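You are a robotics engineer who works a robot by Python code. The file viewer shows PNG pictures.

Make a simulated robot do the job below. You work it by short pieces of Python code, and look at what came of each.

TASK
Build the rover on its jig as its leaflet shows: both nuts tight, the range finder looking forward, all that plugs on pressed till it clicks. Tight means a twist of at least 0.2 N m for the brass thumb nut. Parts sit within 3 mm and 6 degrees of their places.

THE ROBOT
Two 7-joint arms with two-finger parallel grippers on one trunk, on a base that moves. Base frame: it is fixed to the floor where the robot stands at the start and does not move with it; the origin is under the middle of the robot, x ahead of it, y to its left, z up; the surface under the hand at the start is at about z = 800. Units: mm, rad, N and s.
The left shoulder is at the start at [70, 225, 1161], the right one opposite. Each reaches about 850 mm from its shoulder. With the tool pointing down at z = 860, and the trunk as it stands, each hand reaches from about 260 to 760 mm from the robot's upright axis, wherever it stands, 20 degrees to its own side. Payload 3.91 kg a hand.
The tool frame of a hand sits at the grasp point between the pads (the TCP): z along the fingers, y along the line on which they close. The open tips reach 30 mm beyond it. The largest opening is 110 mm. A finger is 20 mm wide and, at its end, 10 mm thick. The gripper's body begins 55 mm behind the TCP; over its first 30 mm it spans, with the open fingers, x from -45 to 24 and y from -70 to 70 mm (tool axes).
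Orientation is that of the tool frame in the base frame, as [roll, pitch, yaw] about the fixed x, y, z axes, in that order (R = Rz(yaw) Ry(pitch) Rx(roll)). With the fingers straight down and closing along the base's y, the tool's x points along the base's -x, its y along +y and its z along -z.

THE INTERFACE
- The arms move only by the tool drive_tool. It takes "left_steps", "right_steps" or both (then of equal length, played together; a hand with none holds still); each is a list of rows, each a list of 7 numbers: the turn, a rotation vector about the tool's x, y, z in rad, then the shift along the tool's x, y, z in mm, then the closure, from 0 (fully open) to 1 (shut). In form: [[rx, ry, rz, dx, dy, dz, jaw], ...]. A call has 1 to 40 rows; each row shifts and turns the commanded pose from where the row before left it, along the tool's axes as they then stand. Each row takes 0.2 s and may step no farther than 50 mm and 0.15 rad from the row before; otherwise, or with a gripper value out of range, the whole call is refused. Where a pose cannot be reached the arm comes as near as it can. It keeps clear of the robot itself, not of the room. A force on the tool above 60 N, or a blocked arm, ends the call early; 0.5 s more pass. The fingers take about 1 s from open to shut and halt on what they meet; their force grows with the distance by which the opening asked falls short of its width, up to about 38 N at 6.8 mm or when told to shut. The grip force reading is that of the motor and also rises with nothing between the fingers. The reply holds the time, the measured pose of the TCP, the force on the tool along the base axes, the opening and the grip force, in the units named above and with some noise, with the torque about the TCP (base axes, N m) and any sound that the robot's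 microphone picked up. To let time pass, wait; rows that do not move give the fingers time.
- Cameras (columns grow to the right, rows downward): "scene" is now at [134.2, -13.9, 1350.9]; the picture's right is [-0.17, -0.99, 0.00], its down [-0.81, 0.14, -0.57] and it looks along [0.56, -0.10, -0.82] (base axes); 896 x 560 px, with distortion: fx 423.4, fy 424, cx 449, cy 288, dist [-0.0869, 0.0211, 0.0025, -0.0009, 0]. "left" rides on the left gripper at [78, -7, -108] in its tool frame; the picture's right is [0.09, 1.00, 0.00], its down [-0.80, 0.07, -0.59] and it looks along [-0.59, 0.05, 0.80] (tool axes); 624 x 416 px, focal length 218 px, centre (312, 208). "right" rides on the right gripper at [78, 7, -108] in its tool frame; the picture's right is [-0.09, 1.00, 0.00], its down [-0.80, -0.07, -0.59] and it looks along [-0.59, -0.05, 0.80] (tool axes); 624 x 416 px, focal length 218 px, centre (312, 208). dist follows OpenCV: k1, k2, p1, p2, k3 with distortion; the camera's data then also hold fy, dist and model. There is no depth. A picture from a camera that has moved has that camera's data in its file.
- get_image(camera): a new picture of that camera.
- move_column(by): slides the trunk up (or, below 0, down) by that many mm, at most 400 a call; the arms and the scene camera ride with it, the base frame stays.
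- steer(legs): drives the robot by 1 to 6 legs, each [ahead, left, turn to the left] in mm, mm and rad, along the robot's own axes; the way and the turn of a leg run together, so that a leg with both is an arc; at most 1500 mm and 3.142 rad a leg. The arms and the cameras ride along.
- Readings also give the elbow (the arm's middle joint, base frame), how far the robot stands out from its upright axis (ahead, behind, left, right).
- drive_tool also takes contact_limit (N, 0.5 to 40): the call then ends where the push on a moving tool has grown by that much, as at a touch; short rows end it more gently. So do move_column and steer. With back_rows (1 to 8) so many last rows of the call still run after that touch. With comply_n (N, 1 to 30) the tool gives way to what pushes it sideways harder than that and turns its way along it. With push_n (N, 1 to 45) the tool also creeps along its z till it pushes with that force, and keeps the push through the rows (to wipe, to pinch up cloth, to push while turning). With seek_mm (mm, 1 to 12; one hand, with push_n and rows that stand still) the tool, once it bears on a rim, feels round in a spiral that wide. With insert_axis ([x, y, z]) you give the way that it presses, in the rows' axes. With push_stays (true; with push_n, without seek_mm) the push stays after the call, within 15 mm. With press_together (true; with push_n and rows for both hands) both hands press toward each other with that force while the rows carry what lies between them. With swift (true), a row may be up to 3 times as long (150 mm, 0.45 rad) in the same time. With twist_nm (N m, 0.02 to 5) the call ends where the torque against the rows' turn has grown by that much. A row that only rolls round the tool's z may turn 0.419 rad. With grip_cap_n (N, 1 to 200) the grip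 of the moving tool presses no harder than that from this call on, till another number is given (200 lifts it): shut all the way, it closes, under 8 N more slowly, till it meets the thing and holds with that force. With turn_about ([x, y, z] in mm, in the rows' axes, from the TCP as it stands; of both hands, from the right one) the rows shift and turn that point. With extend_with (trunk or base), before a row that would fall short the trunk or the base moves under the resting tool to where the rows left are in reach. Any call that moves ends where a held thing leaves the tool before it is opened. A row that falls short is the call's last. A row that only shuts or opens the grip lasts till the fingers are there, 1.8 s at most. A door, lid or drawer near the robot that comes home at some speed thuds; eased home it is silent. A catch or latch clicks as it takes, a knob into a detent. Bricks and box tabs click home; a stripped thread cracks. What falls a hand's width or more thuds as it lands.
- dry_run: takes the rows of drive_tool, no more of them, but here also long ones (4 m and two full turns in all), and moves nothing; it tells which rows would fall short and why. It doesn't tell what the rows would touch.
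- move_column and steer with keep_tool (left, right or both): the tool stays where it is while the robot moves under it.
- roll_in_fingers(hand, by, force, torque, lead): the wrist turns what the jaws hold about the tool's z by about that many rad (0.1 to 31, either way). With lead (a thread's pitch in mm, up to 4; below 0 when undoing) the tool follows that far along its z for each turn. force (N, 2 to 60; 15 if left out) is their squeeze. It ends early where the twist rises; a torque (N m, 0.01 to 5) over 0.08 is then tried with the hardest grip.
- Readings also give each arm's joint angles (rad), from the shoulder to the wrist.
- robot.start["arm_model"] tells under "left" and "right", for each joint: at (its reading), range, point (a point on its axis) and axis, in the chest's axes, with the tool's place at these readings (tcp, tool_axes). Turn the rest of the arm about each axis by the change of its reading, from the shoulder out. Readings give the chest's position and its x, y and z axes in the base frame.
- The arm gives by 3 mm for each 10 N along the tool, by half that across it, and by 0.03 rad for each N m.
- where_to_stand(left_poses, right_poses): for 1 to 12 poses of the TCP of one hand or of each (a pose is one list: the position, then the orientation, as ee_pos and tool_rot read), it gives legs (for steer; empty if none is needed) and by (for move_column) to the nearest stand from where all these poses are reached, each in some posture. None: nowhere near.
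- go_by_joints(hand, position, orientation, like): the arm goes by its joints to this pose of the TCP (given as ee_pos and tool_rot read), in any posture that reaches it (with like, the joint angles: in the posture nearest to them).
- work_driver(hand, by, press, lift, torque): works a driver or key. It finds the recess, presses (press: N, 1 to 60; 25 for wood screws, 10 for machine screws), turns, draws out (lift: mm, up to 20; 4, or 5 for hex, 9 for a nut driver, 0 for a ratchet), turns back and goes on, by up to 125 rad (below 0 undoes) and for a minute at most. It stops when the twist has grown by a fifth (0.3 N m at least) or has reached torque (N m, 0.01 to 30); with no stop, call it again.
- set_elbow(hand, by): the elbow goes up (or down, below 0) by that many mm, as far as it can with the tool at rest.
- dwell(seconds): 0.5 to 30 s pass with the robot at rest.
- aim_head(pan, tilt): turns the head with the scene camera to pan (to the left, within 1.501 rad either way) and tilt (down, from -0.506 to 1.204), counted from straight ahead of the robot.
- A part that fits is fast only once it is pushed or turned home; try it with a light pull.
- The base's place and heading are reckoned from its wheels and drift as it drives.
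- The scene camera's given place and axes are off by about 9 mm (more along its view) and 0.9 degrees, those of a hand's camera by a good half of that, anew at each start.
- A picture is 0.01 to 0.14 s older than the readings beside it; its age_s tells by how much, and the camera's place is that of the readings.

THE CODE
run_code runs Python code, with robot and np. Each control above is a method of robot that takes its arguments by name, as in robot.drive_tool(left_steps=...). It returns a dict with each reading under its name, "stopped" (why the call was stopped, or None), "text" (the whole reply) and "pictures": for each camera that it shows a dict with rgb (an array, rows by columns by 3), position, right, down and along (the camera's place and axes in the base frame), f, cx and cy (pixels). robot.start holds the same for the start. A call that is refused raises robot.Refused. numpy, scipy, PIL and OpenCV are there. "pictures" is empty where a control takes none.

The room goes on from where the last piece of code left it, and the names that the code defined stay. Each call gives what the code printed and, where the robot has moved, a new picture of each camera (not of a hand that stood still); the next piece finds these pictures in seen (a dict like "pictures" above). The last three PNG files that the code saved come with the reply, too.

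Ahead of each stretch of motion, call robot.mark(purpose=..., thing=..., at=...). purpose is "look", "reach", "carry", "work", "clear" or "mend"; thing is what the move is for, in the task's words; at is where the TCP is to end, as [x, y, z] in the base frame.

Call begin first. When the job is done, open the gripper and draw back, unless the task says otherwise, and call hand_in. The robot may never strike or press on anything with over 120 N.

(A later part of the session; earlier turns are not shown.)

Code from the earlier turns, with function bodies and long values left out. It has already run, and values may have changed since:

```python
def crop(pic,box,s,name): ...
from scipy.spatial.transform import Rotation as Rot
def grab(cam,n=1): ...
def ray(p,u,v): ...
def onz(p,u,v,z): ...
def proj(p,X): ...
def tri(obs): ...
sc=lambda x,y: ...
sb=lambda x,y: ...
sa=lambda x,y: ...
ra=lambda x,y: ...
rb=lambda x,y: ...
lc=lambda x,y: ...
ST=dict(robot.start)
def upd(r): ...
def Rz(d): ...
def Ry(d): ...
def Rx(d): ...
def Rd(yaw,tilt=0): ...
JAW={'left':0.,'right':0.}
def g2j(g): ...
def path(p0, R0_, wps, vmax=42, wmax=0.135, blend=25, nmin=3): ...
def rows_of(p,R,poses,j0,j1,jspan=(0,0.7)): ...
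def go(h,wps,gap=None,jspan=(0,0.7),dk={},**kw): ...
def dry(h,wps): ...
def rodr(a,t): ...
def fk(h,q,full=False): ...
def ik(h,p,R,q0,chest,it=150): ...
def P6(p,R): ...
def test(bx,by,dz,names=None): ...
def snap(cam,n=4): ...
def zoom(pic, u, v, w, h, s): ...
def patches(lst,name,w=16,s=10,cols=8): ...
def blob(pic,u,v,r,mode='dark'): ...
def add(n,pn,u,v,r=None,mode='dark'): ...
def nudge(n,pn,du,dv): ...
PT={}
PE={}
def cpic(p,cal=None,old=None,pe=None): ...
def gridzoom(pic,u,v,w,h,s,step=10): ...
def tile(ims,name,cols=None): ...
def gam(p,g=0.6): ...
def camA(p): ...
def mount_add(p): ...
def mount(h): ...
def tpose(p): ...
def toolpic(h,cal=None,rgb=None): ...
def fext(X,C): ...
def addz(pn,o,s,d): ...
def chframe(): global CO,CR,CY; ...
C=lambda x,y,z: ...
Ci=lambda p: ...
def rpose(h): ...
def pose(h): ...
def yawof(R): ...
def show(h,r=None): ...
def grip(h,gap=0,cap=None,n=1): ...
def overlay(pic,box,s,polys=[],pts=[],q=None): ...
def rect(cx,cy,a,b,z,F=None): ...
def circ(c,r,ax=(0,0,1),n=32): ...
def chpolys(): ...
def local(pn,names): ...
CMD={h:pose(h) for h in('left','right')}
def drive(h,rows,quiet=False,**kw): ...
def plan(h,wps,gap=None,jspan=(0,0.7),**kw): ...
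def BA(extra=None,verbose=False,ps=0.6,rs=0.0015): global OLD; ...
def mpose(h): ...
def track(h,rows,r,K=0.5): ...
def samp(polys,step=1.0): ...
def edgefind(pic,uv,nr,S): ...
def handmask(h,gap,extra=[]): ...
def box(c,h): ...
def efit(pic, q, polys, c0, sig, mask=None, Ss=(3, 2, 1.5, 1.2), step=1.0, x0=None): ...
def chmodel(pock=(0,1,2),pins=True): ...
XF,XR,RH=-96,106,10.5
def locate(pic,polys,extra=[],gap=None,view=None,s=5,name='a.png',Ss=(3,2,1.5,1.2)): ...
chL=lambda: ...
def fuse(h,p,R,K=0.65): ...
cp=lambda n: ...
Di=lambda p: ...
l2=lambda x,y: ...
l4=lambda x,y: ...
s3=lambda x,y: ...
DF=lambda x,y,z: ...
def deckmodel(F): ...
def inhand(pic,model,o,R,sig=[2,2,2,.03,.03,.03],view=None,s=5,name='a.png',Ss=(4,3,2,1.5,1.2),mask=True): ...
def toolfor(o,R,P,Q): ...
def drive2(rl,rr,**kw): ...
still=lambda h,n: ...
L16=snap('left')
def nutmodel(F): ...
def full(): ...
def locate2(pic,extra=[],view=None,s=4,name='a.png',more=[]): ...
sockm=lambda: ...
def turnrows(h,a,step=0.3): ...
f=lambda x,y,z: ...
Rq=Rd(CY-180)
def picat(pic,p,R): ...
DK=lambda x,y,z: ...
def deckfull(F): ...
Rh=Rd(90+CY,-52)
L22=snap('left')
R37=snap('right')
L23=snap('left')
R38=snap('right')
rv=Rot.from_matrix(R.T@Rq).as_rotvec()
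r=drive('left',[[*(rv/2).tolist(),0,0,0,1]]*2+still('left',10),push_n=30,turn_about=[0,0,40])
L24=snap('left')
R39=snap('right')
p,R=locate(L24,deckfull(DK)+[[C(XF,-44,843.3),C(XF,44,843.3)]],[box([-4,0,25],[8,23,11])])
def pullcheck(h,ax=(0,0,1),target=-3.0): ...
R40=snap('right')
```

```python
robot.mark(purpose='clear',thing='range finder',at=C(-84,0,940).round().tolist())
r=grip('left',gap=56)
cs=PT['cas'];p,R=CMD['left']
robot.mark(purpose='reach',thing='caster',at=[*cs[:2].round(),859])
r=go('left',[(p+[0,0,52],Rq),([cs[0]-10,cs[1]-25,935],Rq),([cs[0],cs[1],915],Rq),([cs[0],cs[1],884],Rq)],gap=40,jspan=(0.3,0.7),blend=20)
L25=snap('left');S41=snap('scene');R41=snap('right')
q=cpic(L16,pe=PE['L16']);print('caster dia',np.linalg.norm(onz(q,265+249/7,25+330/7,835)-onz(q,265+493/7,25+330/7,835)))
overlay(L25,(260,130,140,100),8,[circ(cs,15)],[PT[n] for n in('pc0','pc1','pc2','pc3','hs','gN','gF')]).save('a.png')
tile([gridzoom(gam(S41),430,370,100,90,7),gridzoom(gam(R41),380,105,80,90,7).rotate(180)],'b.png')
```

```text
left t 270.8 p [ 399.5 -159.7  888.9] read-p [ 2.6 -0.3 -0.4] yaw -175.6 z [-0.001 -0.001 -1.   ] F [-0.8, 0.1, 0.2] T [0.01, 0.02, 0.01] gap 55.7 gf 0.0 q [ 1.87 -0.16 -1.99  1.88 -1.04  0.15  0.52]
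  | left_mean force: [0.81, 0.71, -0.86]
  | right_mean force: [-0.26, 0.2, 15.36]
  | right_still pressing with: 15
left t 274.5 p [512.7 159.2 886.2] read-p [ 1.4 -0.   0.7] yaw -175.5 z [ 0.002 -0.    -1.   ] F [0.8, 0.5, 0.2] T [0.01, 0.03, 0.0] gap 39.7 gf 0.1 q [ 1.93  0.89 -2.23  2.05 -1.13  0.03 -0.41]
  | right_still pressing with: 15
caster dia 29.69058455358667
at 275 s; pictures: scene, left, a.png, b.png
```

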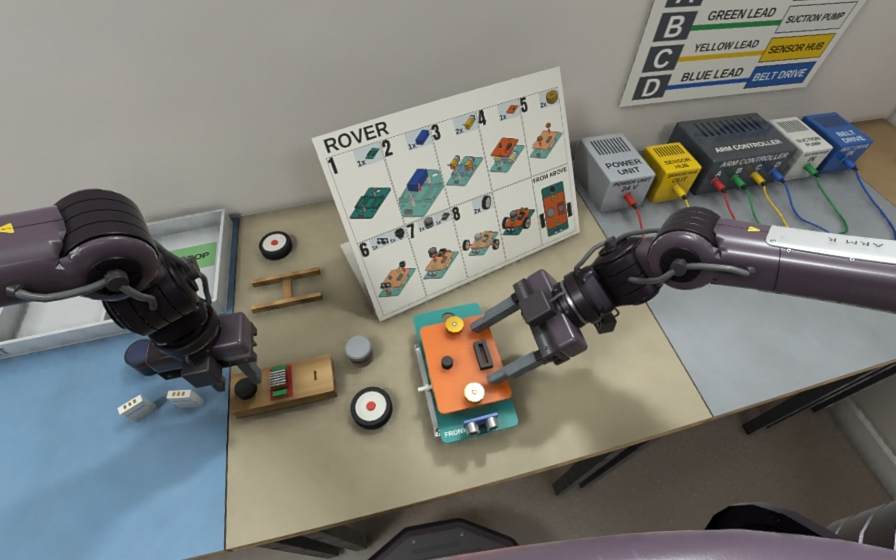

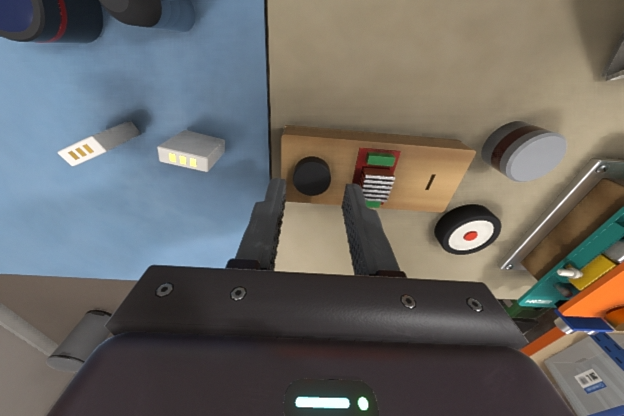

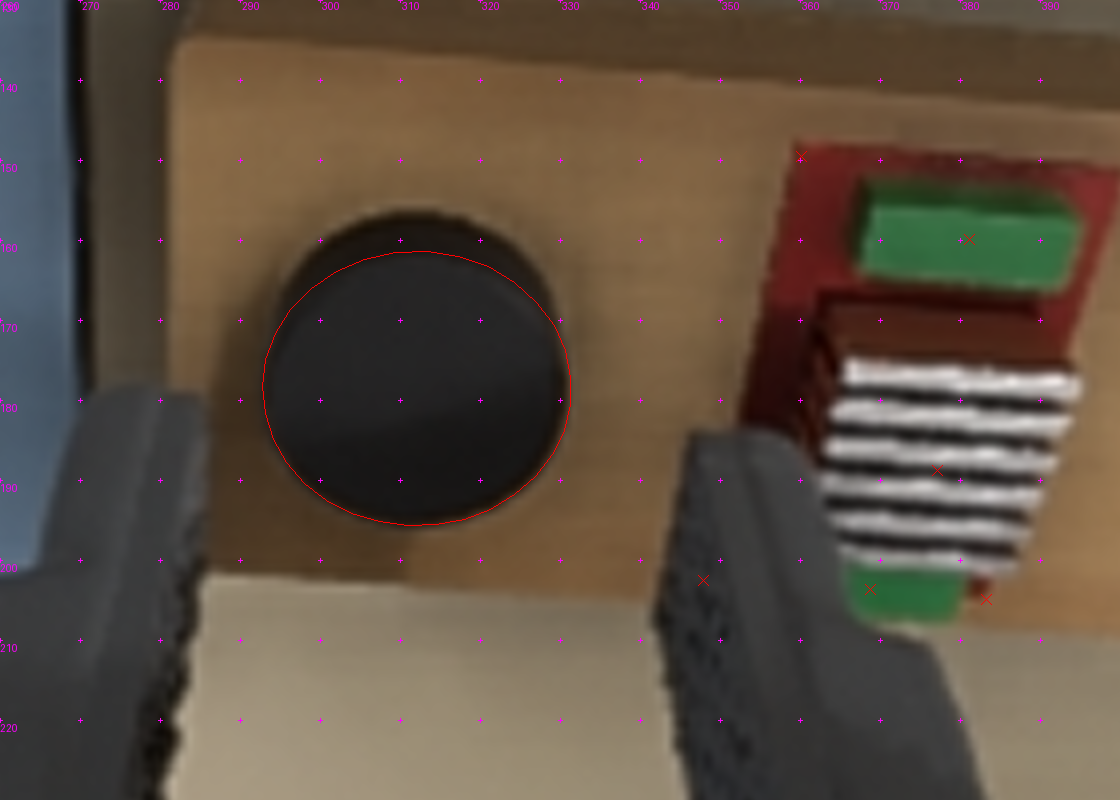

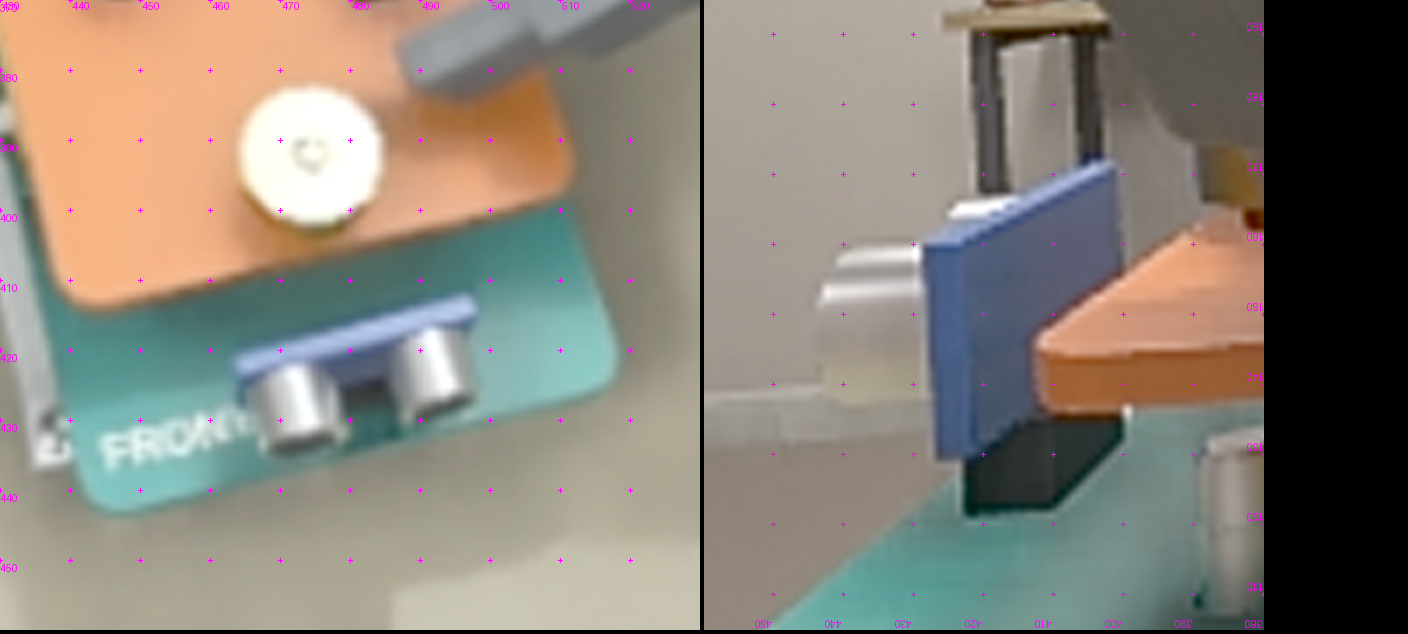

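```python
add('cas','L25',311.6,179.4)
e=local('L25',['cas'])[0];o,R=tpose(L25);print(e);fuse('left',o-e,R)
r=go('left',[([cs[0],cs[1],858.6],Rq)],vmax=7,dk=dict(contact_limit=5))
r=grip('left',n=2)
L26=snap('left')
robot.mark(purpose='carry',thing='caster',at=C(88,0,877).round().tolist())
p,R=CMD['left'];zc=p[2]-835
r=go('left',[(p+[0,0,36],R)],vmax=5,dk=dict(contact_limit=12))
L27=snap('left');S42=snap('scene')
def casmodel(F): return [circ(F(0,0,0),15,F(0,0,1)-F(0,0,0))]
co,cR=inhand(L27,casmodel,np.array([0,0,zc]),np.diag([-1.,1,-1]),sig=[2,.5,.3,.003,.003,.003],view=(265,140,100,90),s=8)
tile([gridzoom(gam(S42),215,350,70,60,10)],'b.png')
```

```text
[-0.006  0.409  0.   ]
left t 276.3 p [511.3 162.5 857.6] read-p [2.6 0.3 1. ] yaw -176.0 z [-0.001 -0.    -1.   ] F [0.1, -0.6, 0.0] T [0.01, 0.0, 0.02] gap 39.7 gf 0.1 q [ 1.82  0.9  -2.2   2.   -1.12 -0.04 -0.46]
  | right_still pressing with: 15
left t 277.5 p [510.9 162.2 857.3] read-p [2.6 0.3 1. ] yaw -176.0 z [-0.001 -0.002 -1.   ] F [-0.1, -2.6, 0.7] T [-0.08, -0.02, -0.03] gap 28.2 gf 37.7 q [ 1.82  0.9  -2.2   2.   -1.12 -0.04 -0.46]
  | left_mean force: [-0.11, -0.82, -0.01]
  | right_mean force: [0.06, 0.03, 15.83]
  | right_still pressing with: 15
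left t 279.8 p [510.7 162.5 894.7] read-p [ 2.8 -1.1  0.1] yaw -176.0 z [ 0.     0.001 -1.   ] F [0.5, 0.0, -0.7] T [-0.02, -0.03, 0.0] gap 28.2 gf 37.9 q [ 1.89  0.93 -2.15  2.05 -1.2   0.02 -0.43]
  | right_still pressing with: 15
inhand o [-1.78  0.22 23.34] dx [-1.78  0.22  0.11] drot [0.   0.05 0.  ] n 74 med 0.17
at 280 s; pictures: scene, left, a.png, b.png
```

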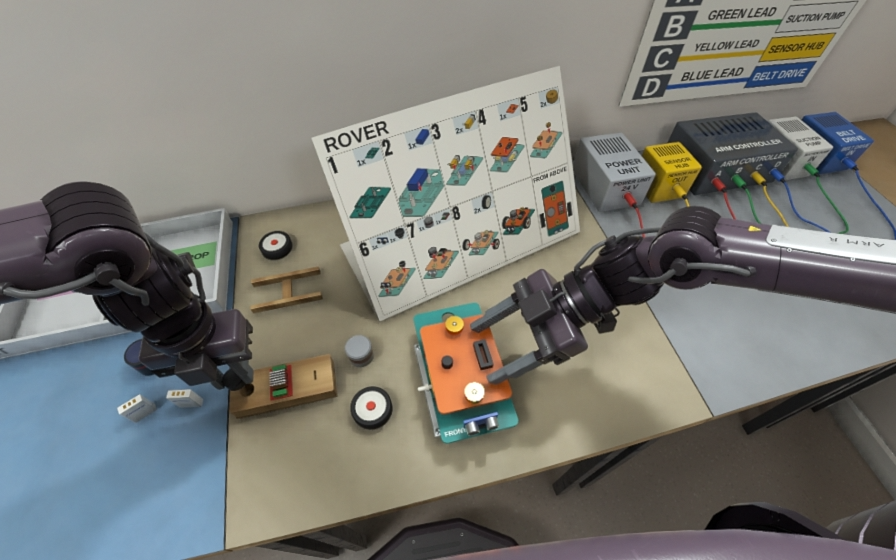

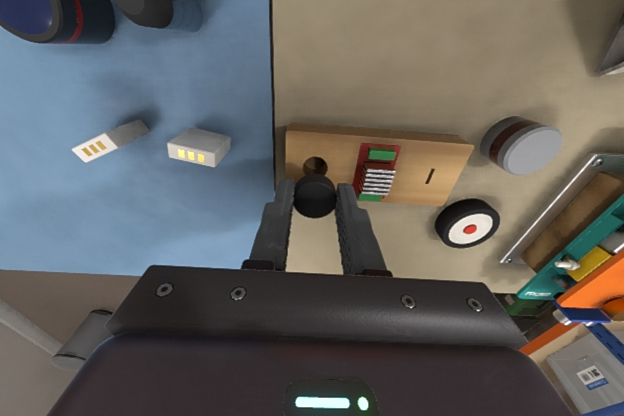

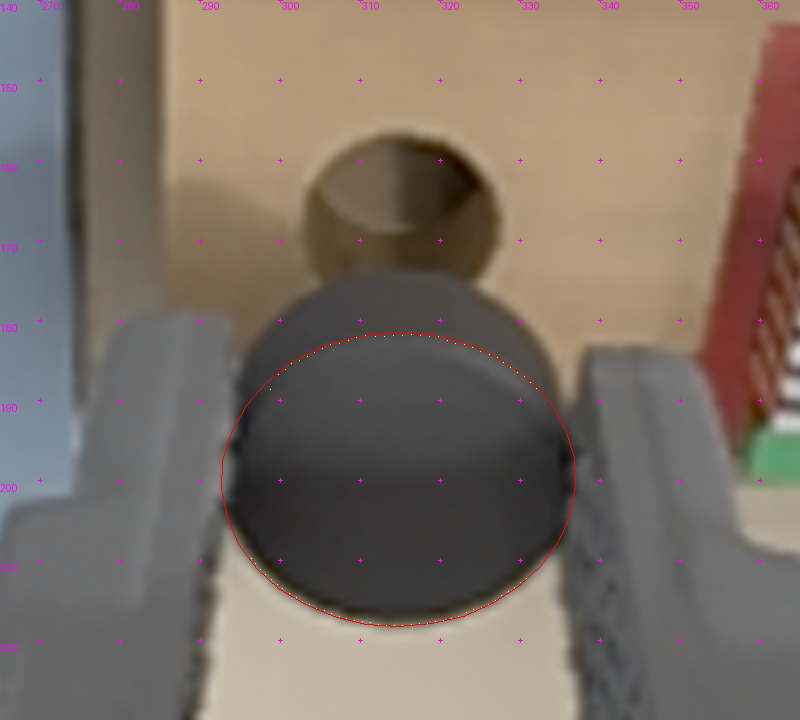

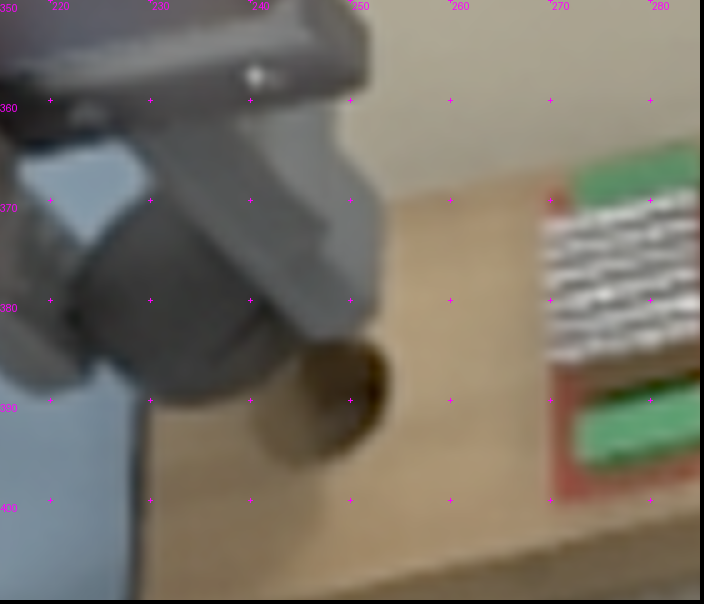

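```python
p,R=CMD['left'];off=Rq@[co[0],0,0]
w=[(p+[5,-20,35],Rq),(C(90,90,930),Rq),(C(88.2,0,928)-off,Rq),(C(88.2,0,906)-off,Rq)]
a=dry('left',w+[(C(88.2,0,875)-off,Rq)])
if 'every row' in a['text']:
    r=go('left',w,blend=15,vmax=28)
    L28=snap('left');R42=snap('right')
    cb=[box([-2,0,28],[16,16,6])]
    p,R=locate2(L28,cb,view=(190,90,250,150),s=6)
    gridzoom(gam(R42),110,100,170,130,7).rotate(180).save('b.png')
```

```text
every row is in reach
left t 284.1 p [ 573.8 -145.6  905.6] read-p [ 2.6 -0.2  0.4] yaw -175.6 z [ 0.     0.001 -1.   ] F [0.0, 0.5, -0.3] T [-0.02, 0.02, 0.0] gap 28.2 gf 37.9 q [ 1.78 -0.09 -2.    1.34 -1.18  0.3  -0.04]
  | right_still pressing with: 15
locate: corr [ 0.92 -0.97  1.94] [-1.  -0.1 -1.9] n 178 med 0.17 tcp in chassis [ 89.23   0.73 907.53] yaw rel -179.99 z [ 0. -0. -1.] CMD [ 89.88   0.52 905.93]
at 284 s; pictures: scene, left, a.png, b.png
```

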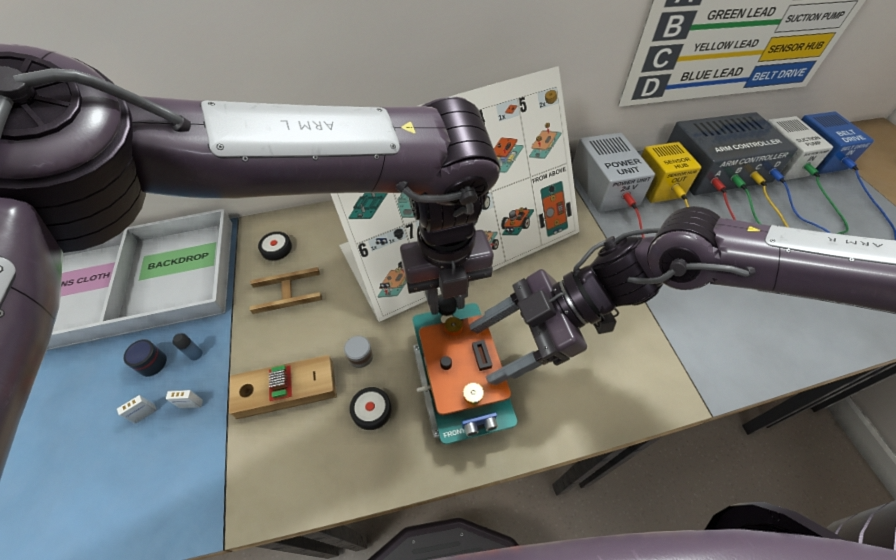

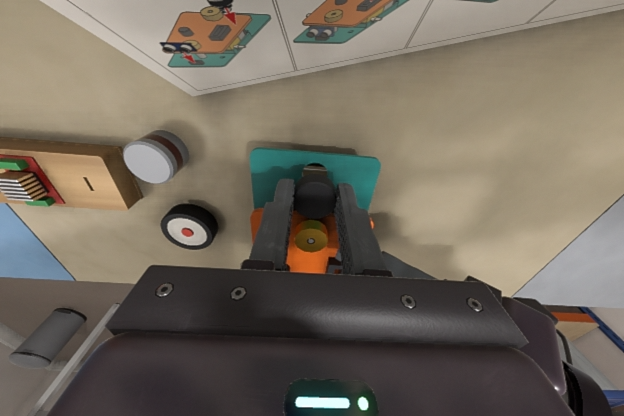

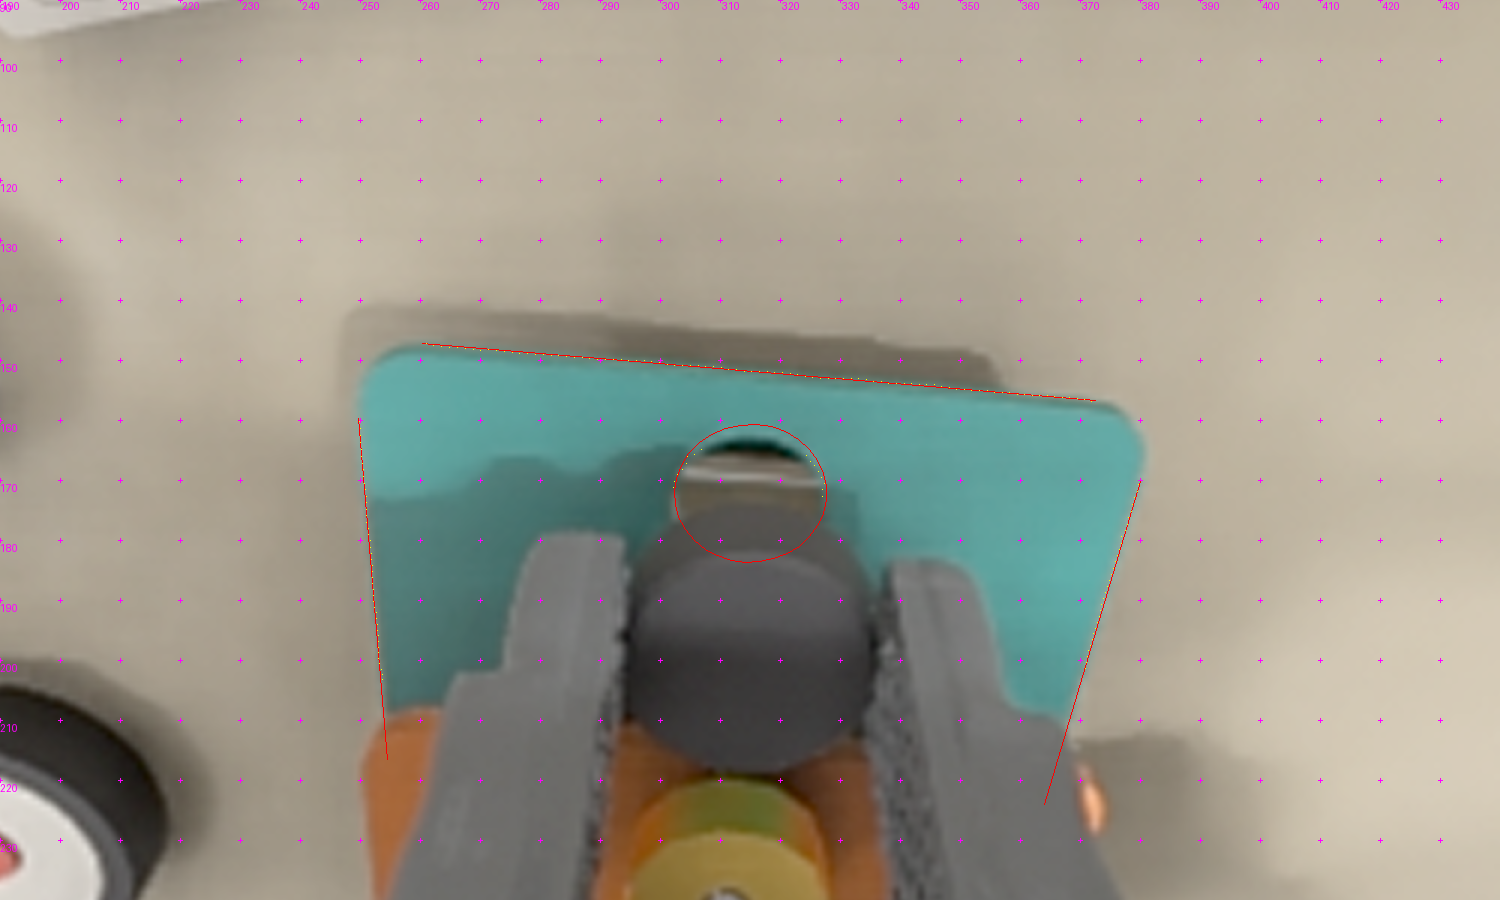

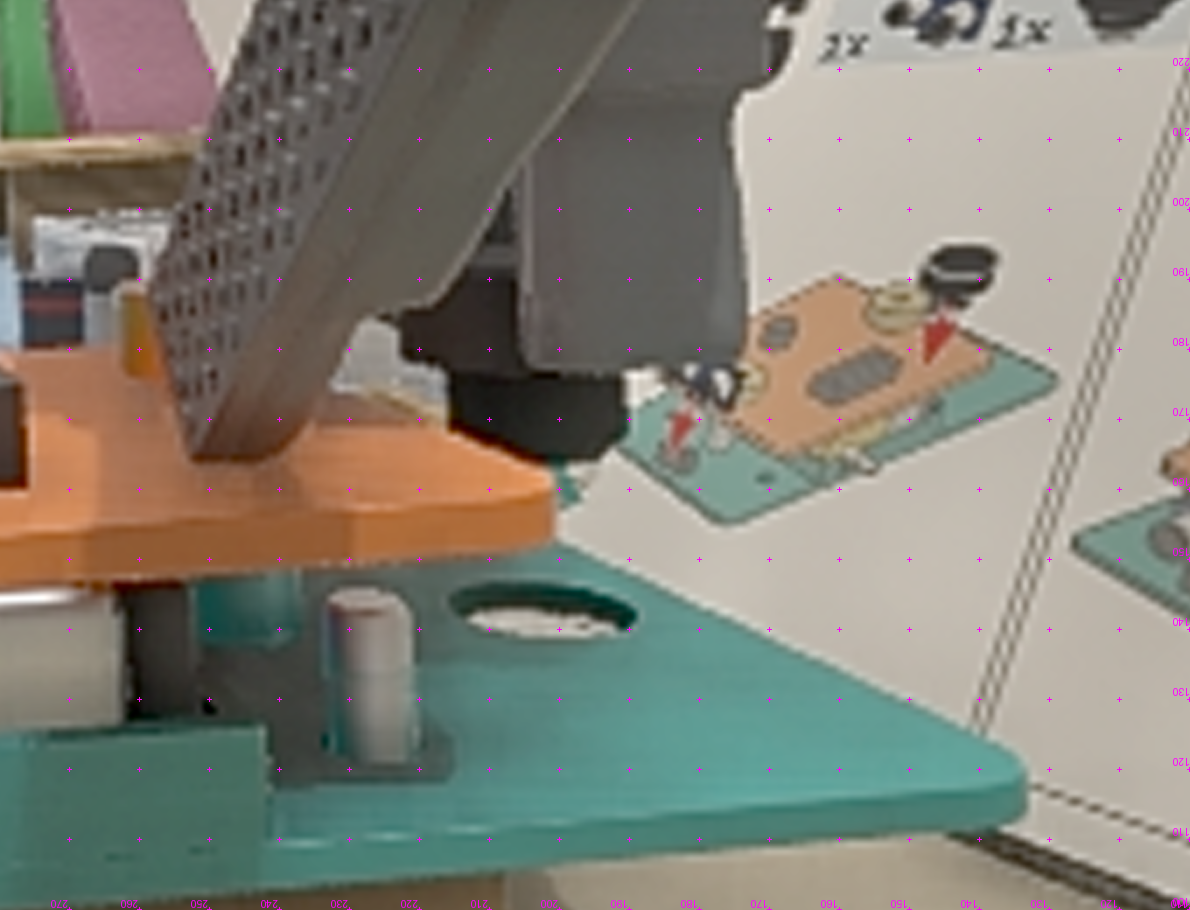

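```python
fuse('left',p+CR@[1.6,0,0],R,0.8)
r=go('left',[(C(88.2,0.1,893)-off,Rq),(C(88.2,0.1,876)-off,Rq)],vmax=4,blend=2,dk=dict(contact_limit=5))
L29=snap('left');R43=snap('right')
p,R=locate2(L29,cb,view=(220,120,190,120),s=6)
gridzoom(gam(R43),110,100,170,100,7).rotate(180).save('b.png')
```

```text
left t 286.9 p [ 572.  -146.7  876.7] read-p [ 3.1 -0.8 -0.5] yaw -175.7 z [-0.002  0.001 -1.   ] F [-2.8, 0.4, -1.7] T [0.02, 0.08, 0.02] gap 28.2 gf 38.0 q [ 1.72 -0.11 -2.04  1.31 -1.14  0.27 -0.06]
  STOPPED: stopped in row 11 (left hand): the force on the tool changed by as much as was asked; the commanded pose now lies on the row's line, as far along as the tool got
  | right_still pressing with: 15
  | heard: snap
  | stopped in row 11 (left hand): the force on the tool changed by as much as was asked; the commanded pose now lies on the row's line, as far along as the tool got
locate: corr [ 1.45 -0.57  0.72] [-0.6 -0.1 -1.4] n 164 med 0.08 tcp in chassis [ 87.97   0.13 877.46] yaw rel -180.01 z [-0.002  0.    -1.   ] CMD [ 88.07   0.28 876.47]
at 287 s; pictures: scene, left, a.png, b.png
```

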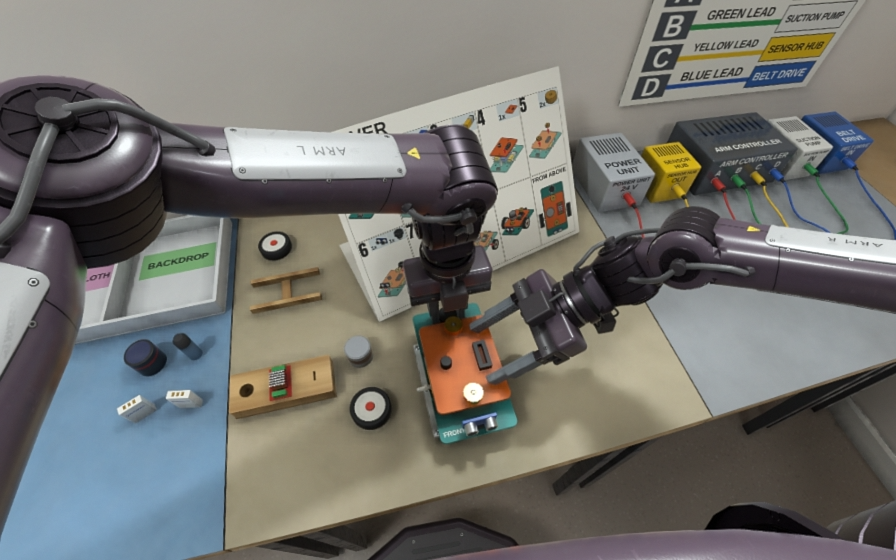

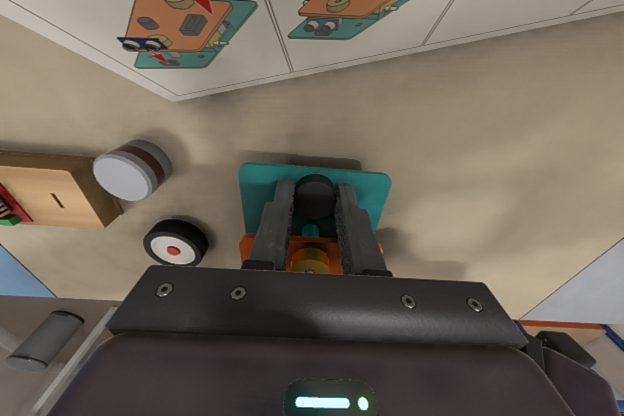

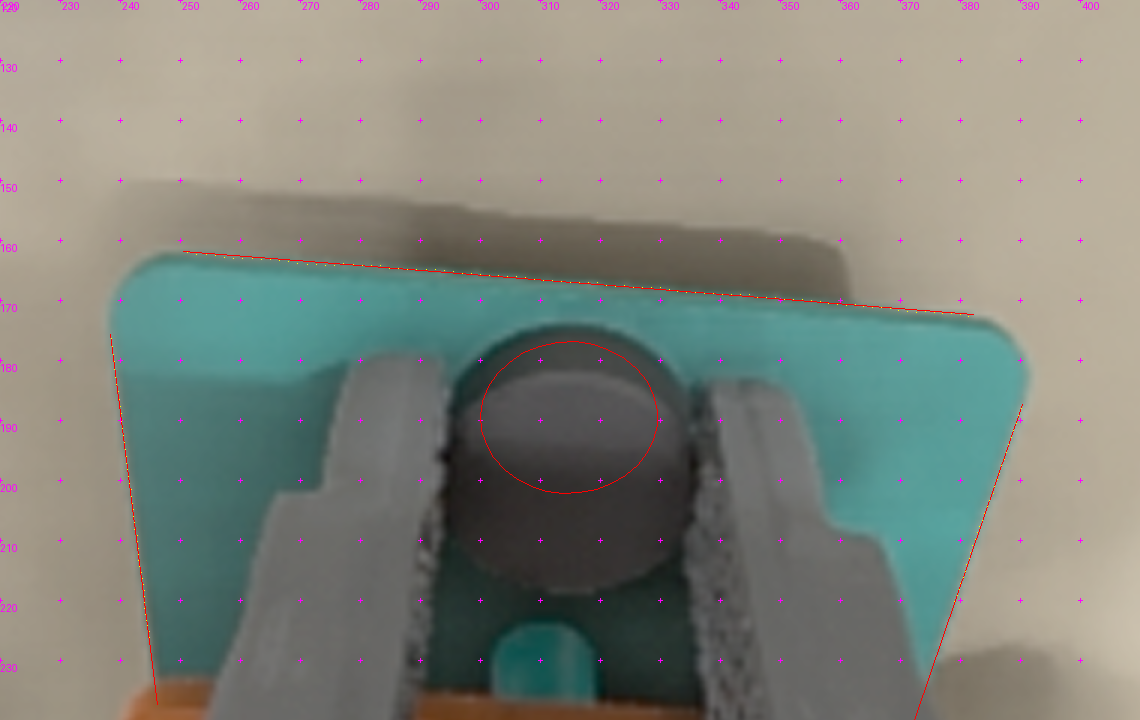

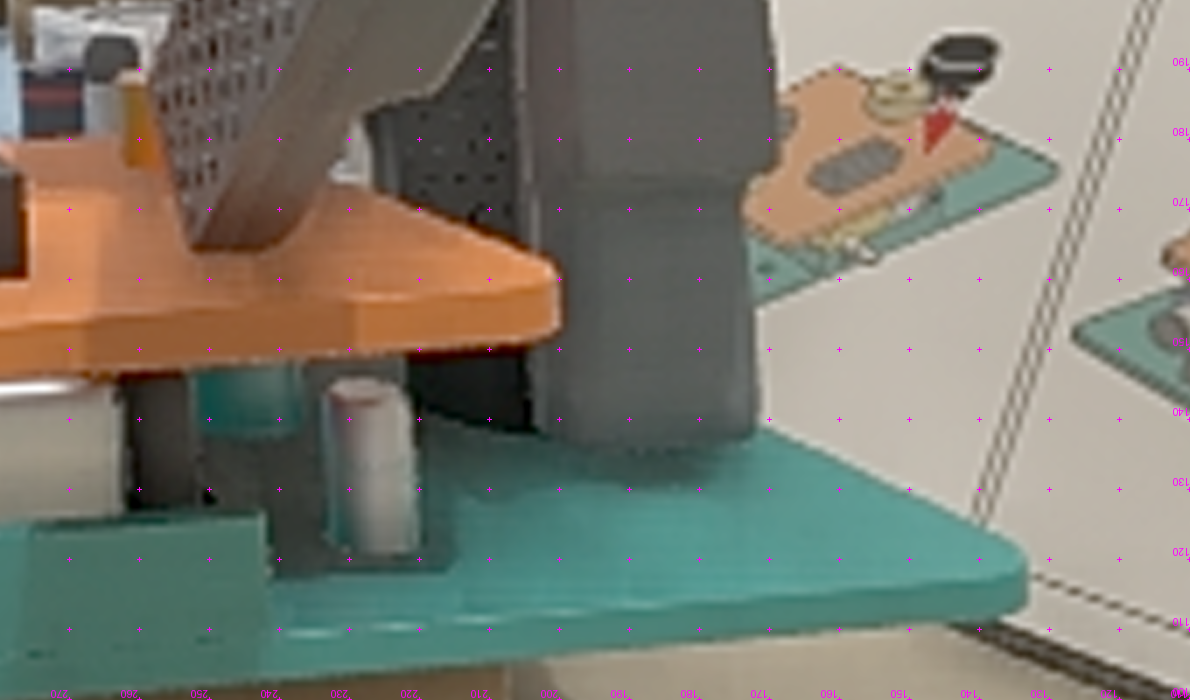

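```python
def pullcheck(h,ax=(0,0,1),target=-3.0,k=0.38):
    ax=np.array(ax,float);R=mpose(h)[1];fz=lambda k:-np.array(ST[h+k])@(R@ax)
    F=fz('_wrist_force');p0=mpose(h)[0]
    d=(F-target)*k;r=drive(h,[[0,0,0,*(-ax*d*w).tolist(),JAW[h]] for w in(.5,.35,.15)]+still(h,3),quiet=True)
    F=(fz('_wrist_force')+fz('_mean force'))/2;print(' pull',round(d,2),'F',round(F,1),ST[h+'_mean force'],'moved',((mpose(h)[0]-p0)@(R@ax)).round(1),r.get('heard'))
    CMD[h]=mpose(h);return F
robot.mark(purpose='work',thing='caster',at=C(88,0,877).round().tolist())
F=pullcheck('left',target=-4.5)
if F<-2:
    robot.mark(purpose='clear',thing='caster',at=C(88,0,935).round().tolist())
    r=grip('left',gap=38)
    dv=np.mean([PT[n] for n in('pc0','pc1','pc2','pc3')],0);print(dv,PT['hs']);dv[2]=826.7
    p,R=CMD['left']
    robot.mark(purpose='reach',thing='motor driver',at=[*dv[:2].round(),861])
    rl=plan('left',[(p+[0,0,58],Rq),([dv[0]+8,dv[1]-25,935],Rq),([dv[0],dv[1],915],Rq),([dv[0],dv[1],888],Rq)],gap=34,jspan=(0.4,0.8),blend=20)
    p,R=mpose('right');CMD['right']=(p,R)
    rr=plan('right',[(p+[1,-10,22],Rh),(C(0,-130,912),Rh)],blend=10,vmax=22)
    r=drive2(rl,rr)
    L30=snap('left');R44=snap('right');S44=snap('scene')
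    DV=lambda x,y,z:dv+CR@np.array([x,y,z],float)
    def drvmodel(F): return [rect(0,0,25,16,0,F),rect(19.7,0,3.8,10,7.5,F)]
    p,R=locate(L30,drvmodel(DV),view=(260,125,110,100),s=8)
    print(CR.T@(p-dv))
    gridzoom(gam(R44),190,110,230,100,6).rotate(180).save('b.png')
```

```text
pull 1.06 F -7.3 [-2.56, -0.56, -7.37] moved 0.0 None
left t 290.1 p [ 573.5 -147.2  876.1] read-p [1.5 0.  0.6] yaw -175.6 z [-0.001  0.004 -1.   ] F [-0.2, -0.2, -1.1] T [-0.02, 0.0, -0.02] gap 38.6 gf 0.0 q [ 1.72 -0.11 -2.04  1.31 -1.14  0.26 -0.05]
  | left_mean force: [0.1, -0.37, -0.54]
  | right_mean force: [-0.05, -0.22, 16.2]
  | right_still pressing with: 15
[516.214 111.268 827.25 ] [516.279 111.365 842.268]
left t 293.0 p [518.3 112.9 890. ] read-p [2.4 0.5 0.2] yaw -175.6 z [-0.001 -0.001 -1.   ] F [-0.5, -1.0, -0.7] T [0.0, -0.01, 0.0] gap 35.4 gf 0.1 q [ 1.88  0.75 -2.16  2.02 -1.14  0.04 -0.28]
right t 293.0 p [ 493.8 -282.4  906.9] read-p [ 0.2 -0.2 -0.7] yaw 94.0 z [-0.053  0.776 -0.629] F [0.4, 0.6, 0.3] T [-0.02, 0.02, -0.01] gap 69.6 gf 0.0 q [ 1.52  1.38 -1.93  1.95 -0.74  0.62  0.58]
locate: corr [ 1.19 -0.4   0.69] [-0.4  0.5 -0.9] n 207 med 0.31 tcp in chassis [ 53.49 263.2  890.74] yaw rel -179.95 z [-0.001 -0.001 -1.   ] CMD [ 53.55 263.84 890.12]
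[ 3.361  1.004 64.037]
at 293 s; pictures: scene, right, left, a.png, b.png
```

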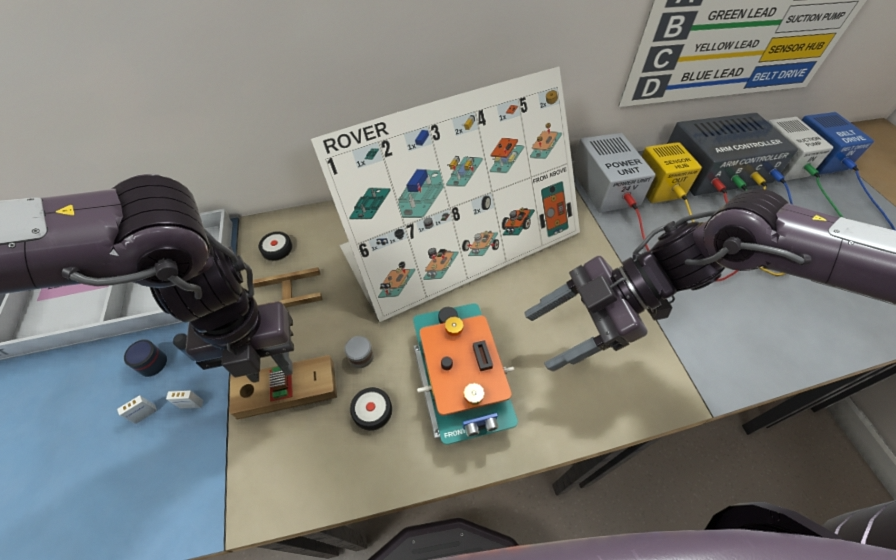

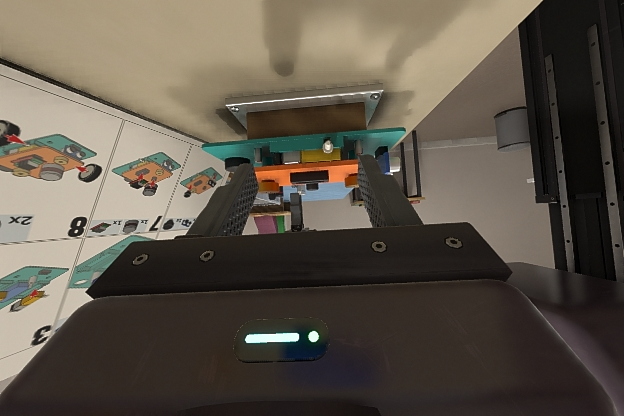

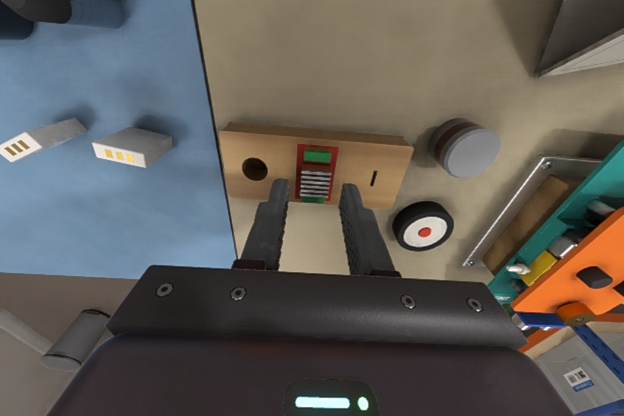

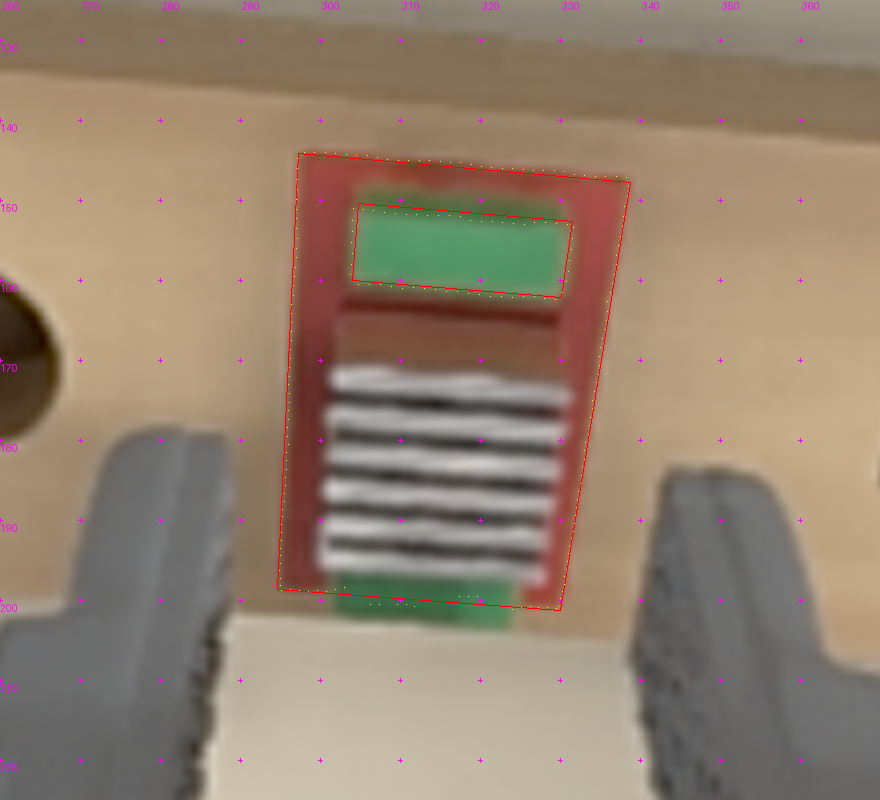

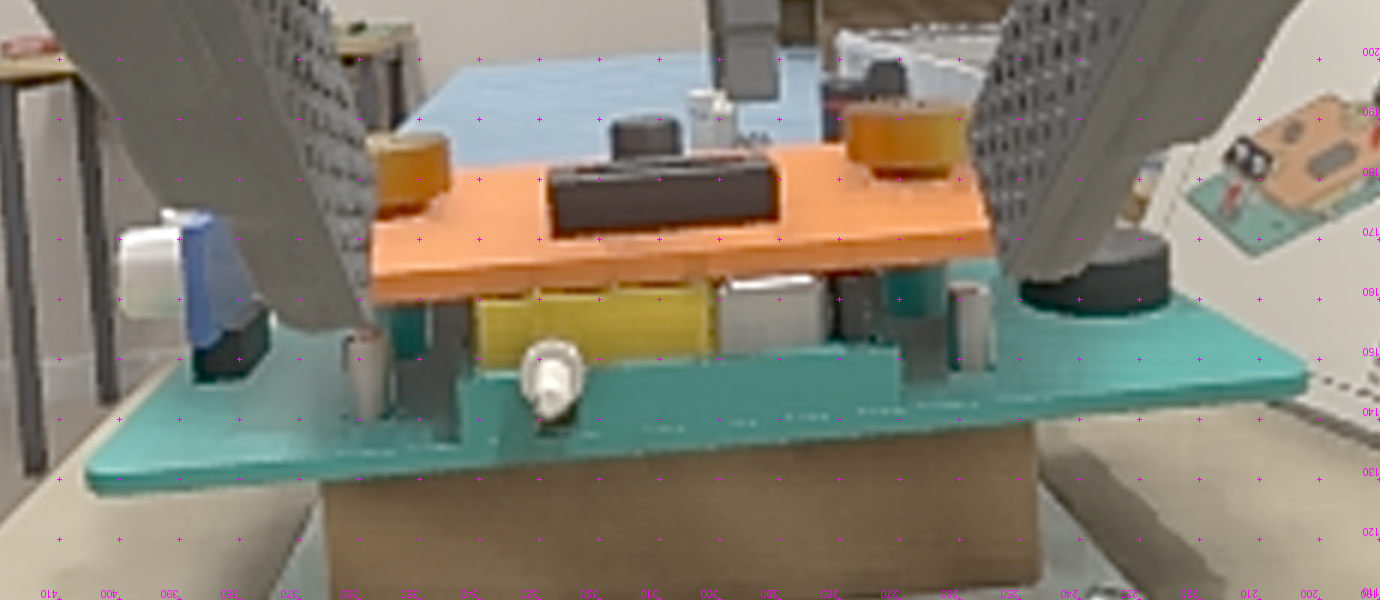

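```python
fuse('left',p,R,0.8)
r=go('left',[(DV(0,0,54),Rq),(DV(0,0,34),Rq)],vmax=9,blend=4,dk=dict(contact_limit=6))
r=grip('left',n=2)
L31=snap('left')
robot.mark(purpose='carry',thing='motor driver',at=DK(0,-26.6,46).round().tolist())
p,R=CMD['left']
r=go('left',[(p+[0,0,24],R)],vmax=5,dk=dict(contact_limit=12))
L32=snap('left');S45=snap('scene')
vo,vR=inhand(L32,drvmodel,np.array([0,0,34.]),Rq.T@CR,sig=[2,.7,1,.01,.01,.02],view=(260,135,110,100),s=8)
tile([gridzoom(gam(S45),245,340,80,70,9)],'b.png')
```

```text
left t 295.0 p [513.6 111.5 859.4] read-p [ 2.4  0.2 -0.2] yaw -175.5 z [ 0.001  0.001 -1.   ] F [-0.1, 0.1, -0.3] T [0.03, 0.04, 0.01] gap 35.4 gf 0.0 q [ 1.78  0.75 -2.14  1.99 -1.12 -0.04 -0.3 ]
left t 295.9 p [513.6 111.6 859.8] read-p [ 2.3  0.3 -0.2] yaw -175.5 z [ 0.     0.001 -1.   ] F [-1.1, 0.5, 2.6] T [0.03, -0.01, 0.01] gap 21.2 gf 38.1 q [ 1.78  0.75 -2.14  1.99 -1.12 -0.03 -0.3 ]
  | left_mean force: [-0.53, 0.26, 0.79]
  | right_mean force: [0.31, -0.07, 0.02]
left t 297.8 p [515.2 112.  883.3] read-p [ 2.2 -0.8  0.3] yaw -175.6 z [ 0.001 -0.    -1.   ] F [-0.1, -0.3, -0.2] T [0.0, -0.01, 0.04] gap 21.2 gf 38.0 q [ 1.83  0.77 -2.11  2.02 -1.17  0.01 -0.29]
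inhand o [ 0.33  0.25 35.38] dx [0.33 0.25 1.38] drot [ 0.11  1.4  -0.3 ] n 194 med 0.29
at 298 s; pictures: scene, left, a.png, b.png
```

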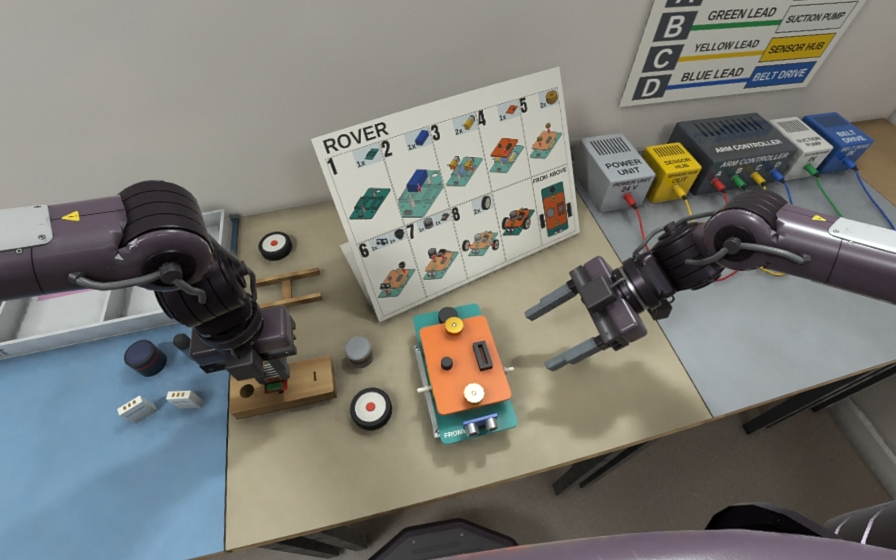

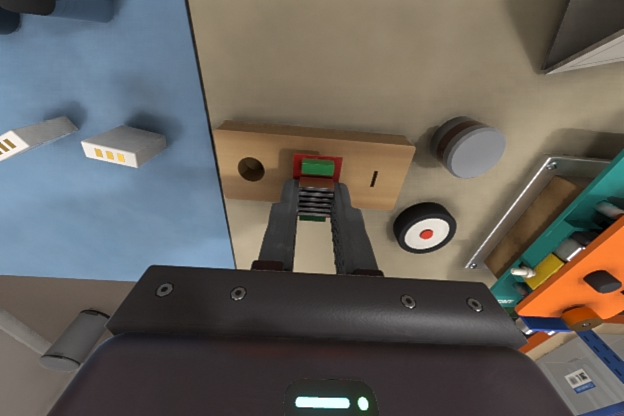

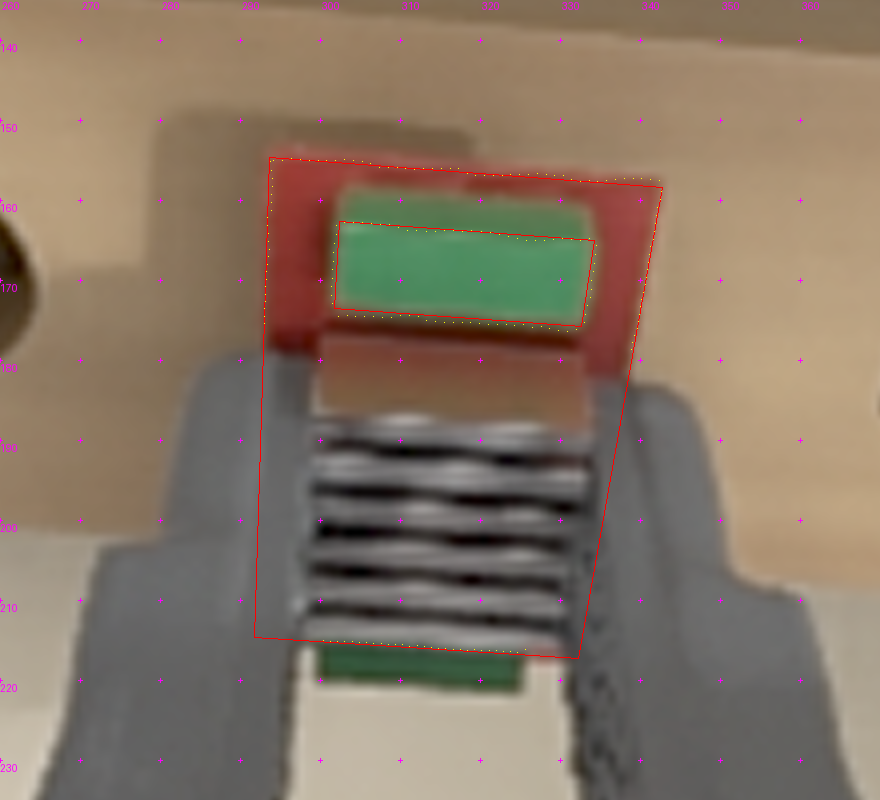

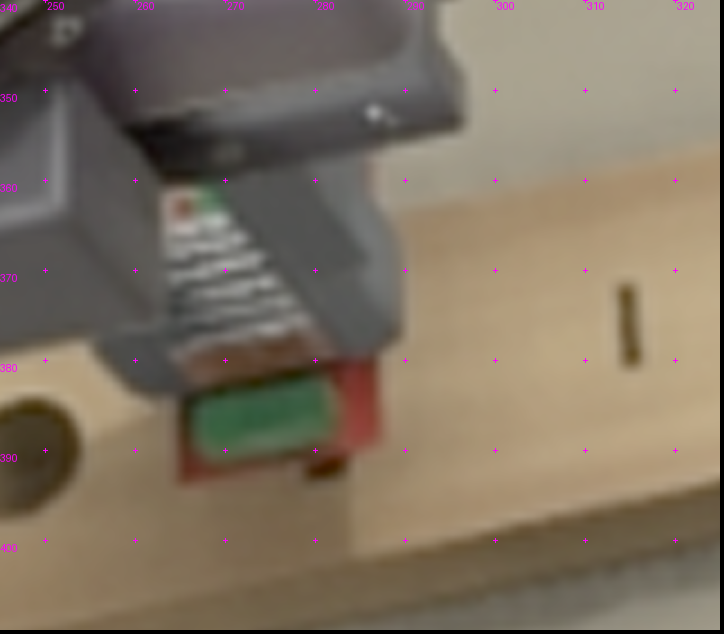

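```python
p,R=CMD['left'];Rv=Rd(CY-180-0.3)
w=[(p+[-3,-20,50],Rq),(C(0,70,950),Rv),(DK(0,-26.6,77),Rv),(DK(0,-26.6,59),Rv)]
r=go('left',w,blend=13,vmax=28)
L33=snap('left');R45=snap('right')
vb=[box([0,0,27],[26,17,10])]
dkm=lambda:deckfull(DK)[:6]+deckfull(DK)[7:]+[circ(DK(0,24,10),7.3)]
p,R=locate(L33,dkm(),vb,view=(180,50,230,200),s=5.5)
print('socket in tool',R.T@(DK(0,-26.6,10)-p))
gridzoom(gam(R45),275,160,70,60,14,5).rotate(180).save('b.png')
```

```text
left t 301.1 p [ 484.  -183.7  930.8] read-p [ 2.4  0.6 -1.3] yaw -176.1 z [ 0.001  0.001 -1.   ] F [0.6, 0.8, 0.3] T [-0.03, 0.02, 0.0] gap 21.2 gf 38.3 q [ 1.84 -0.14 -1.88  1.58 -1.22  0.25  0.22]
locate: corr [2.1  0.23 0.14] [ 1.  -1.3 -3.4] n 260 med 0.13 tcp in chassis [ -1.87 -29.44 930.92] yaw rel -180.60 z [ 0.003  0.002 -1.   ] CMD [ -2.76 -29.32 930.14]
socket in tool [ 2.096 -2.192 49.932]
at 301 s; pictures: scene, left, a.png, b.png
```

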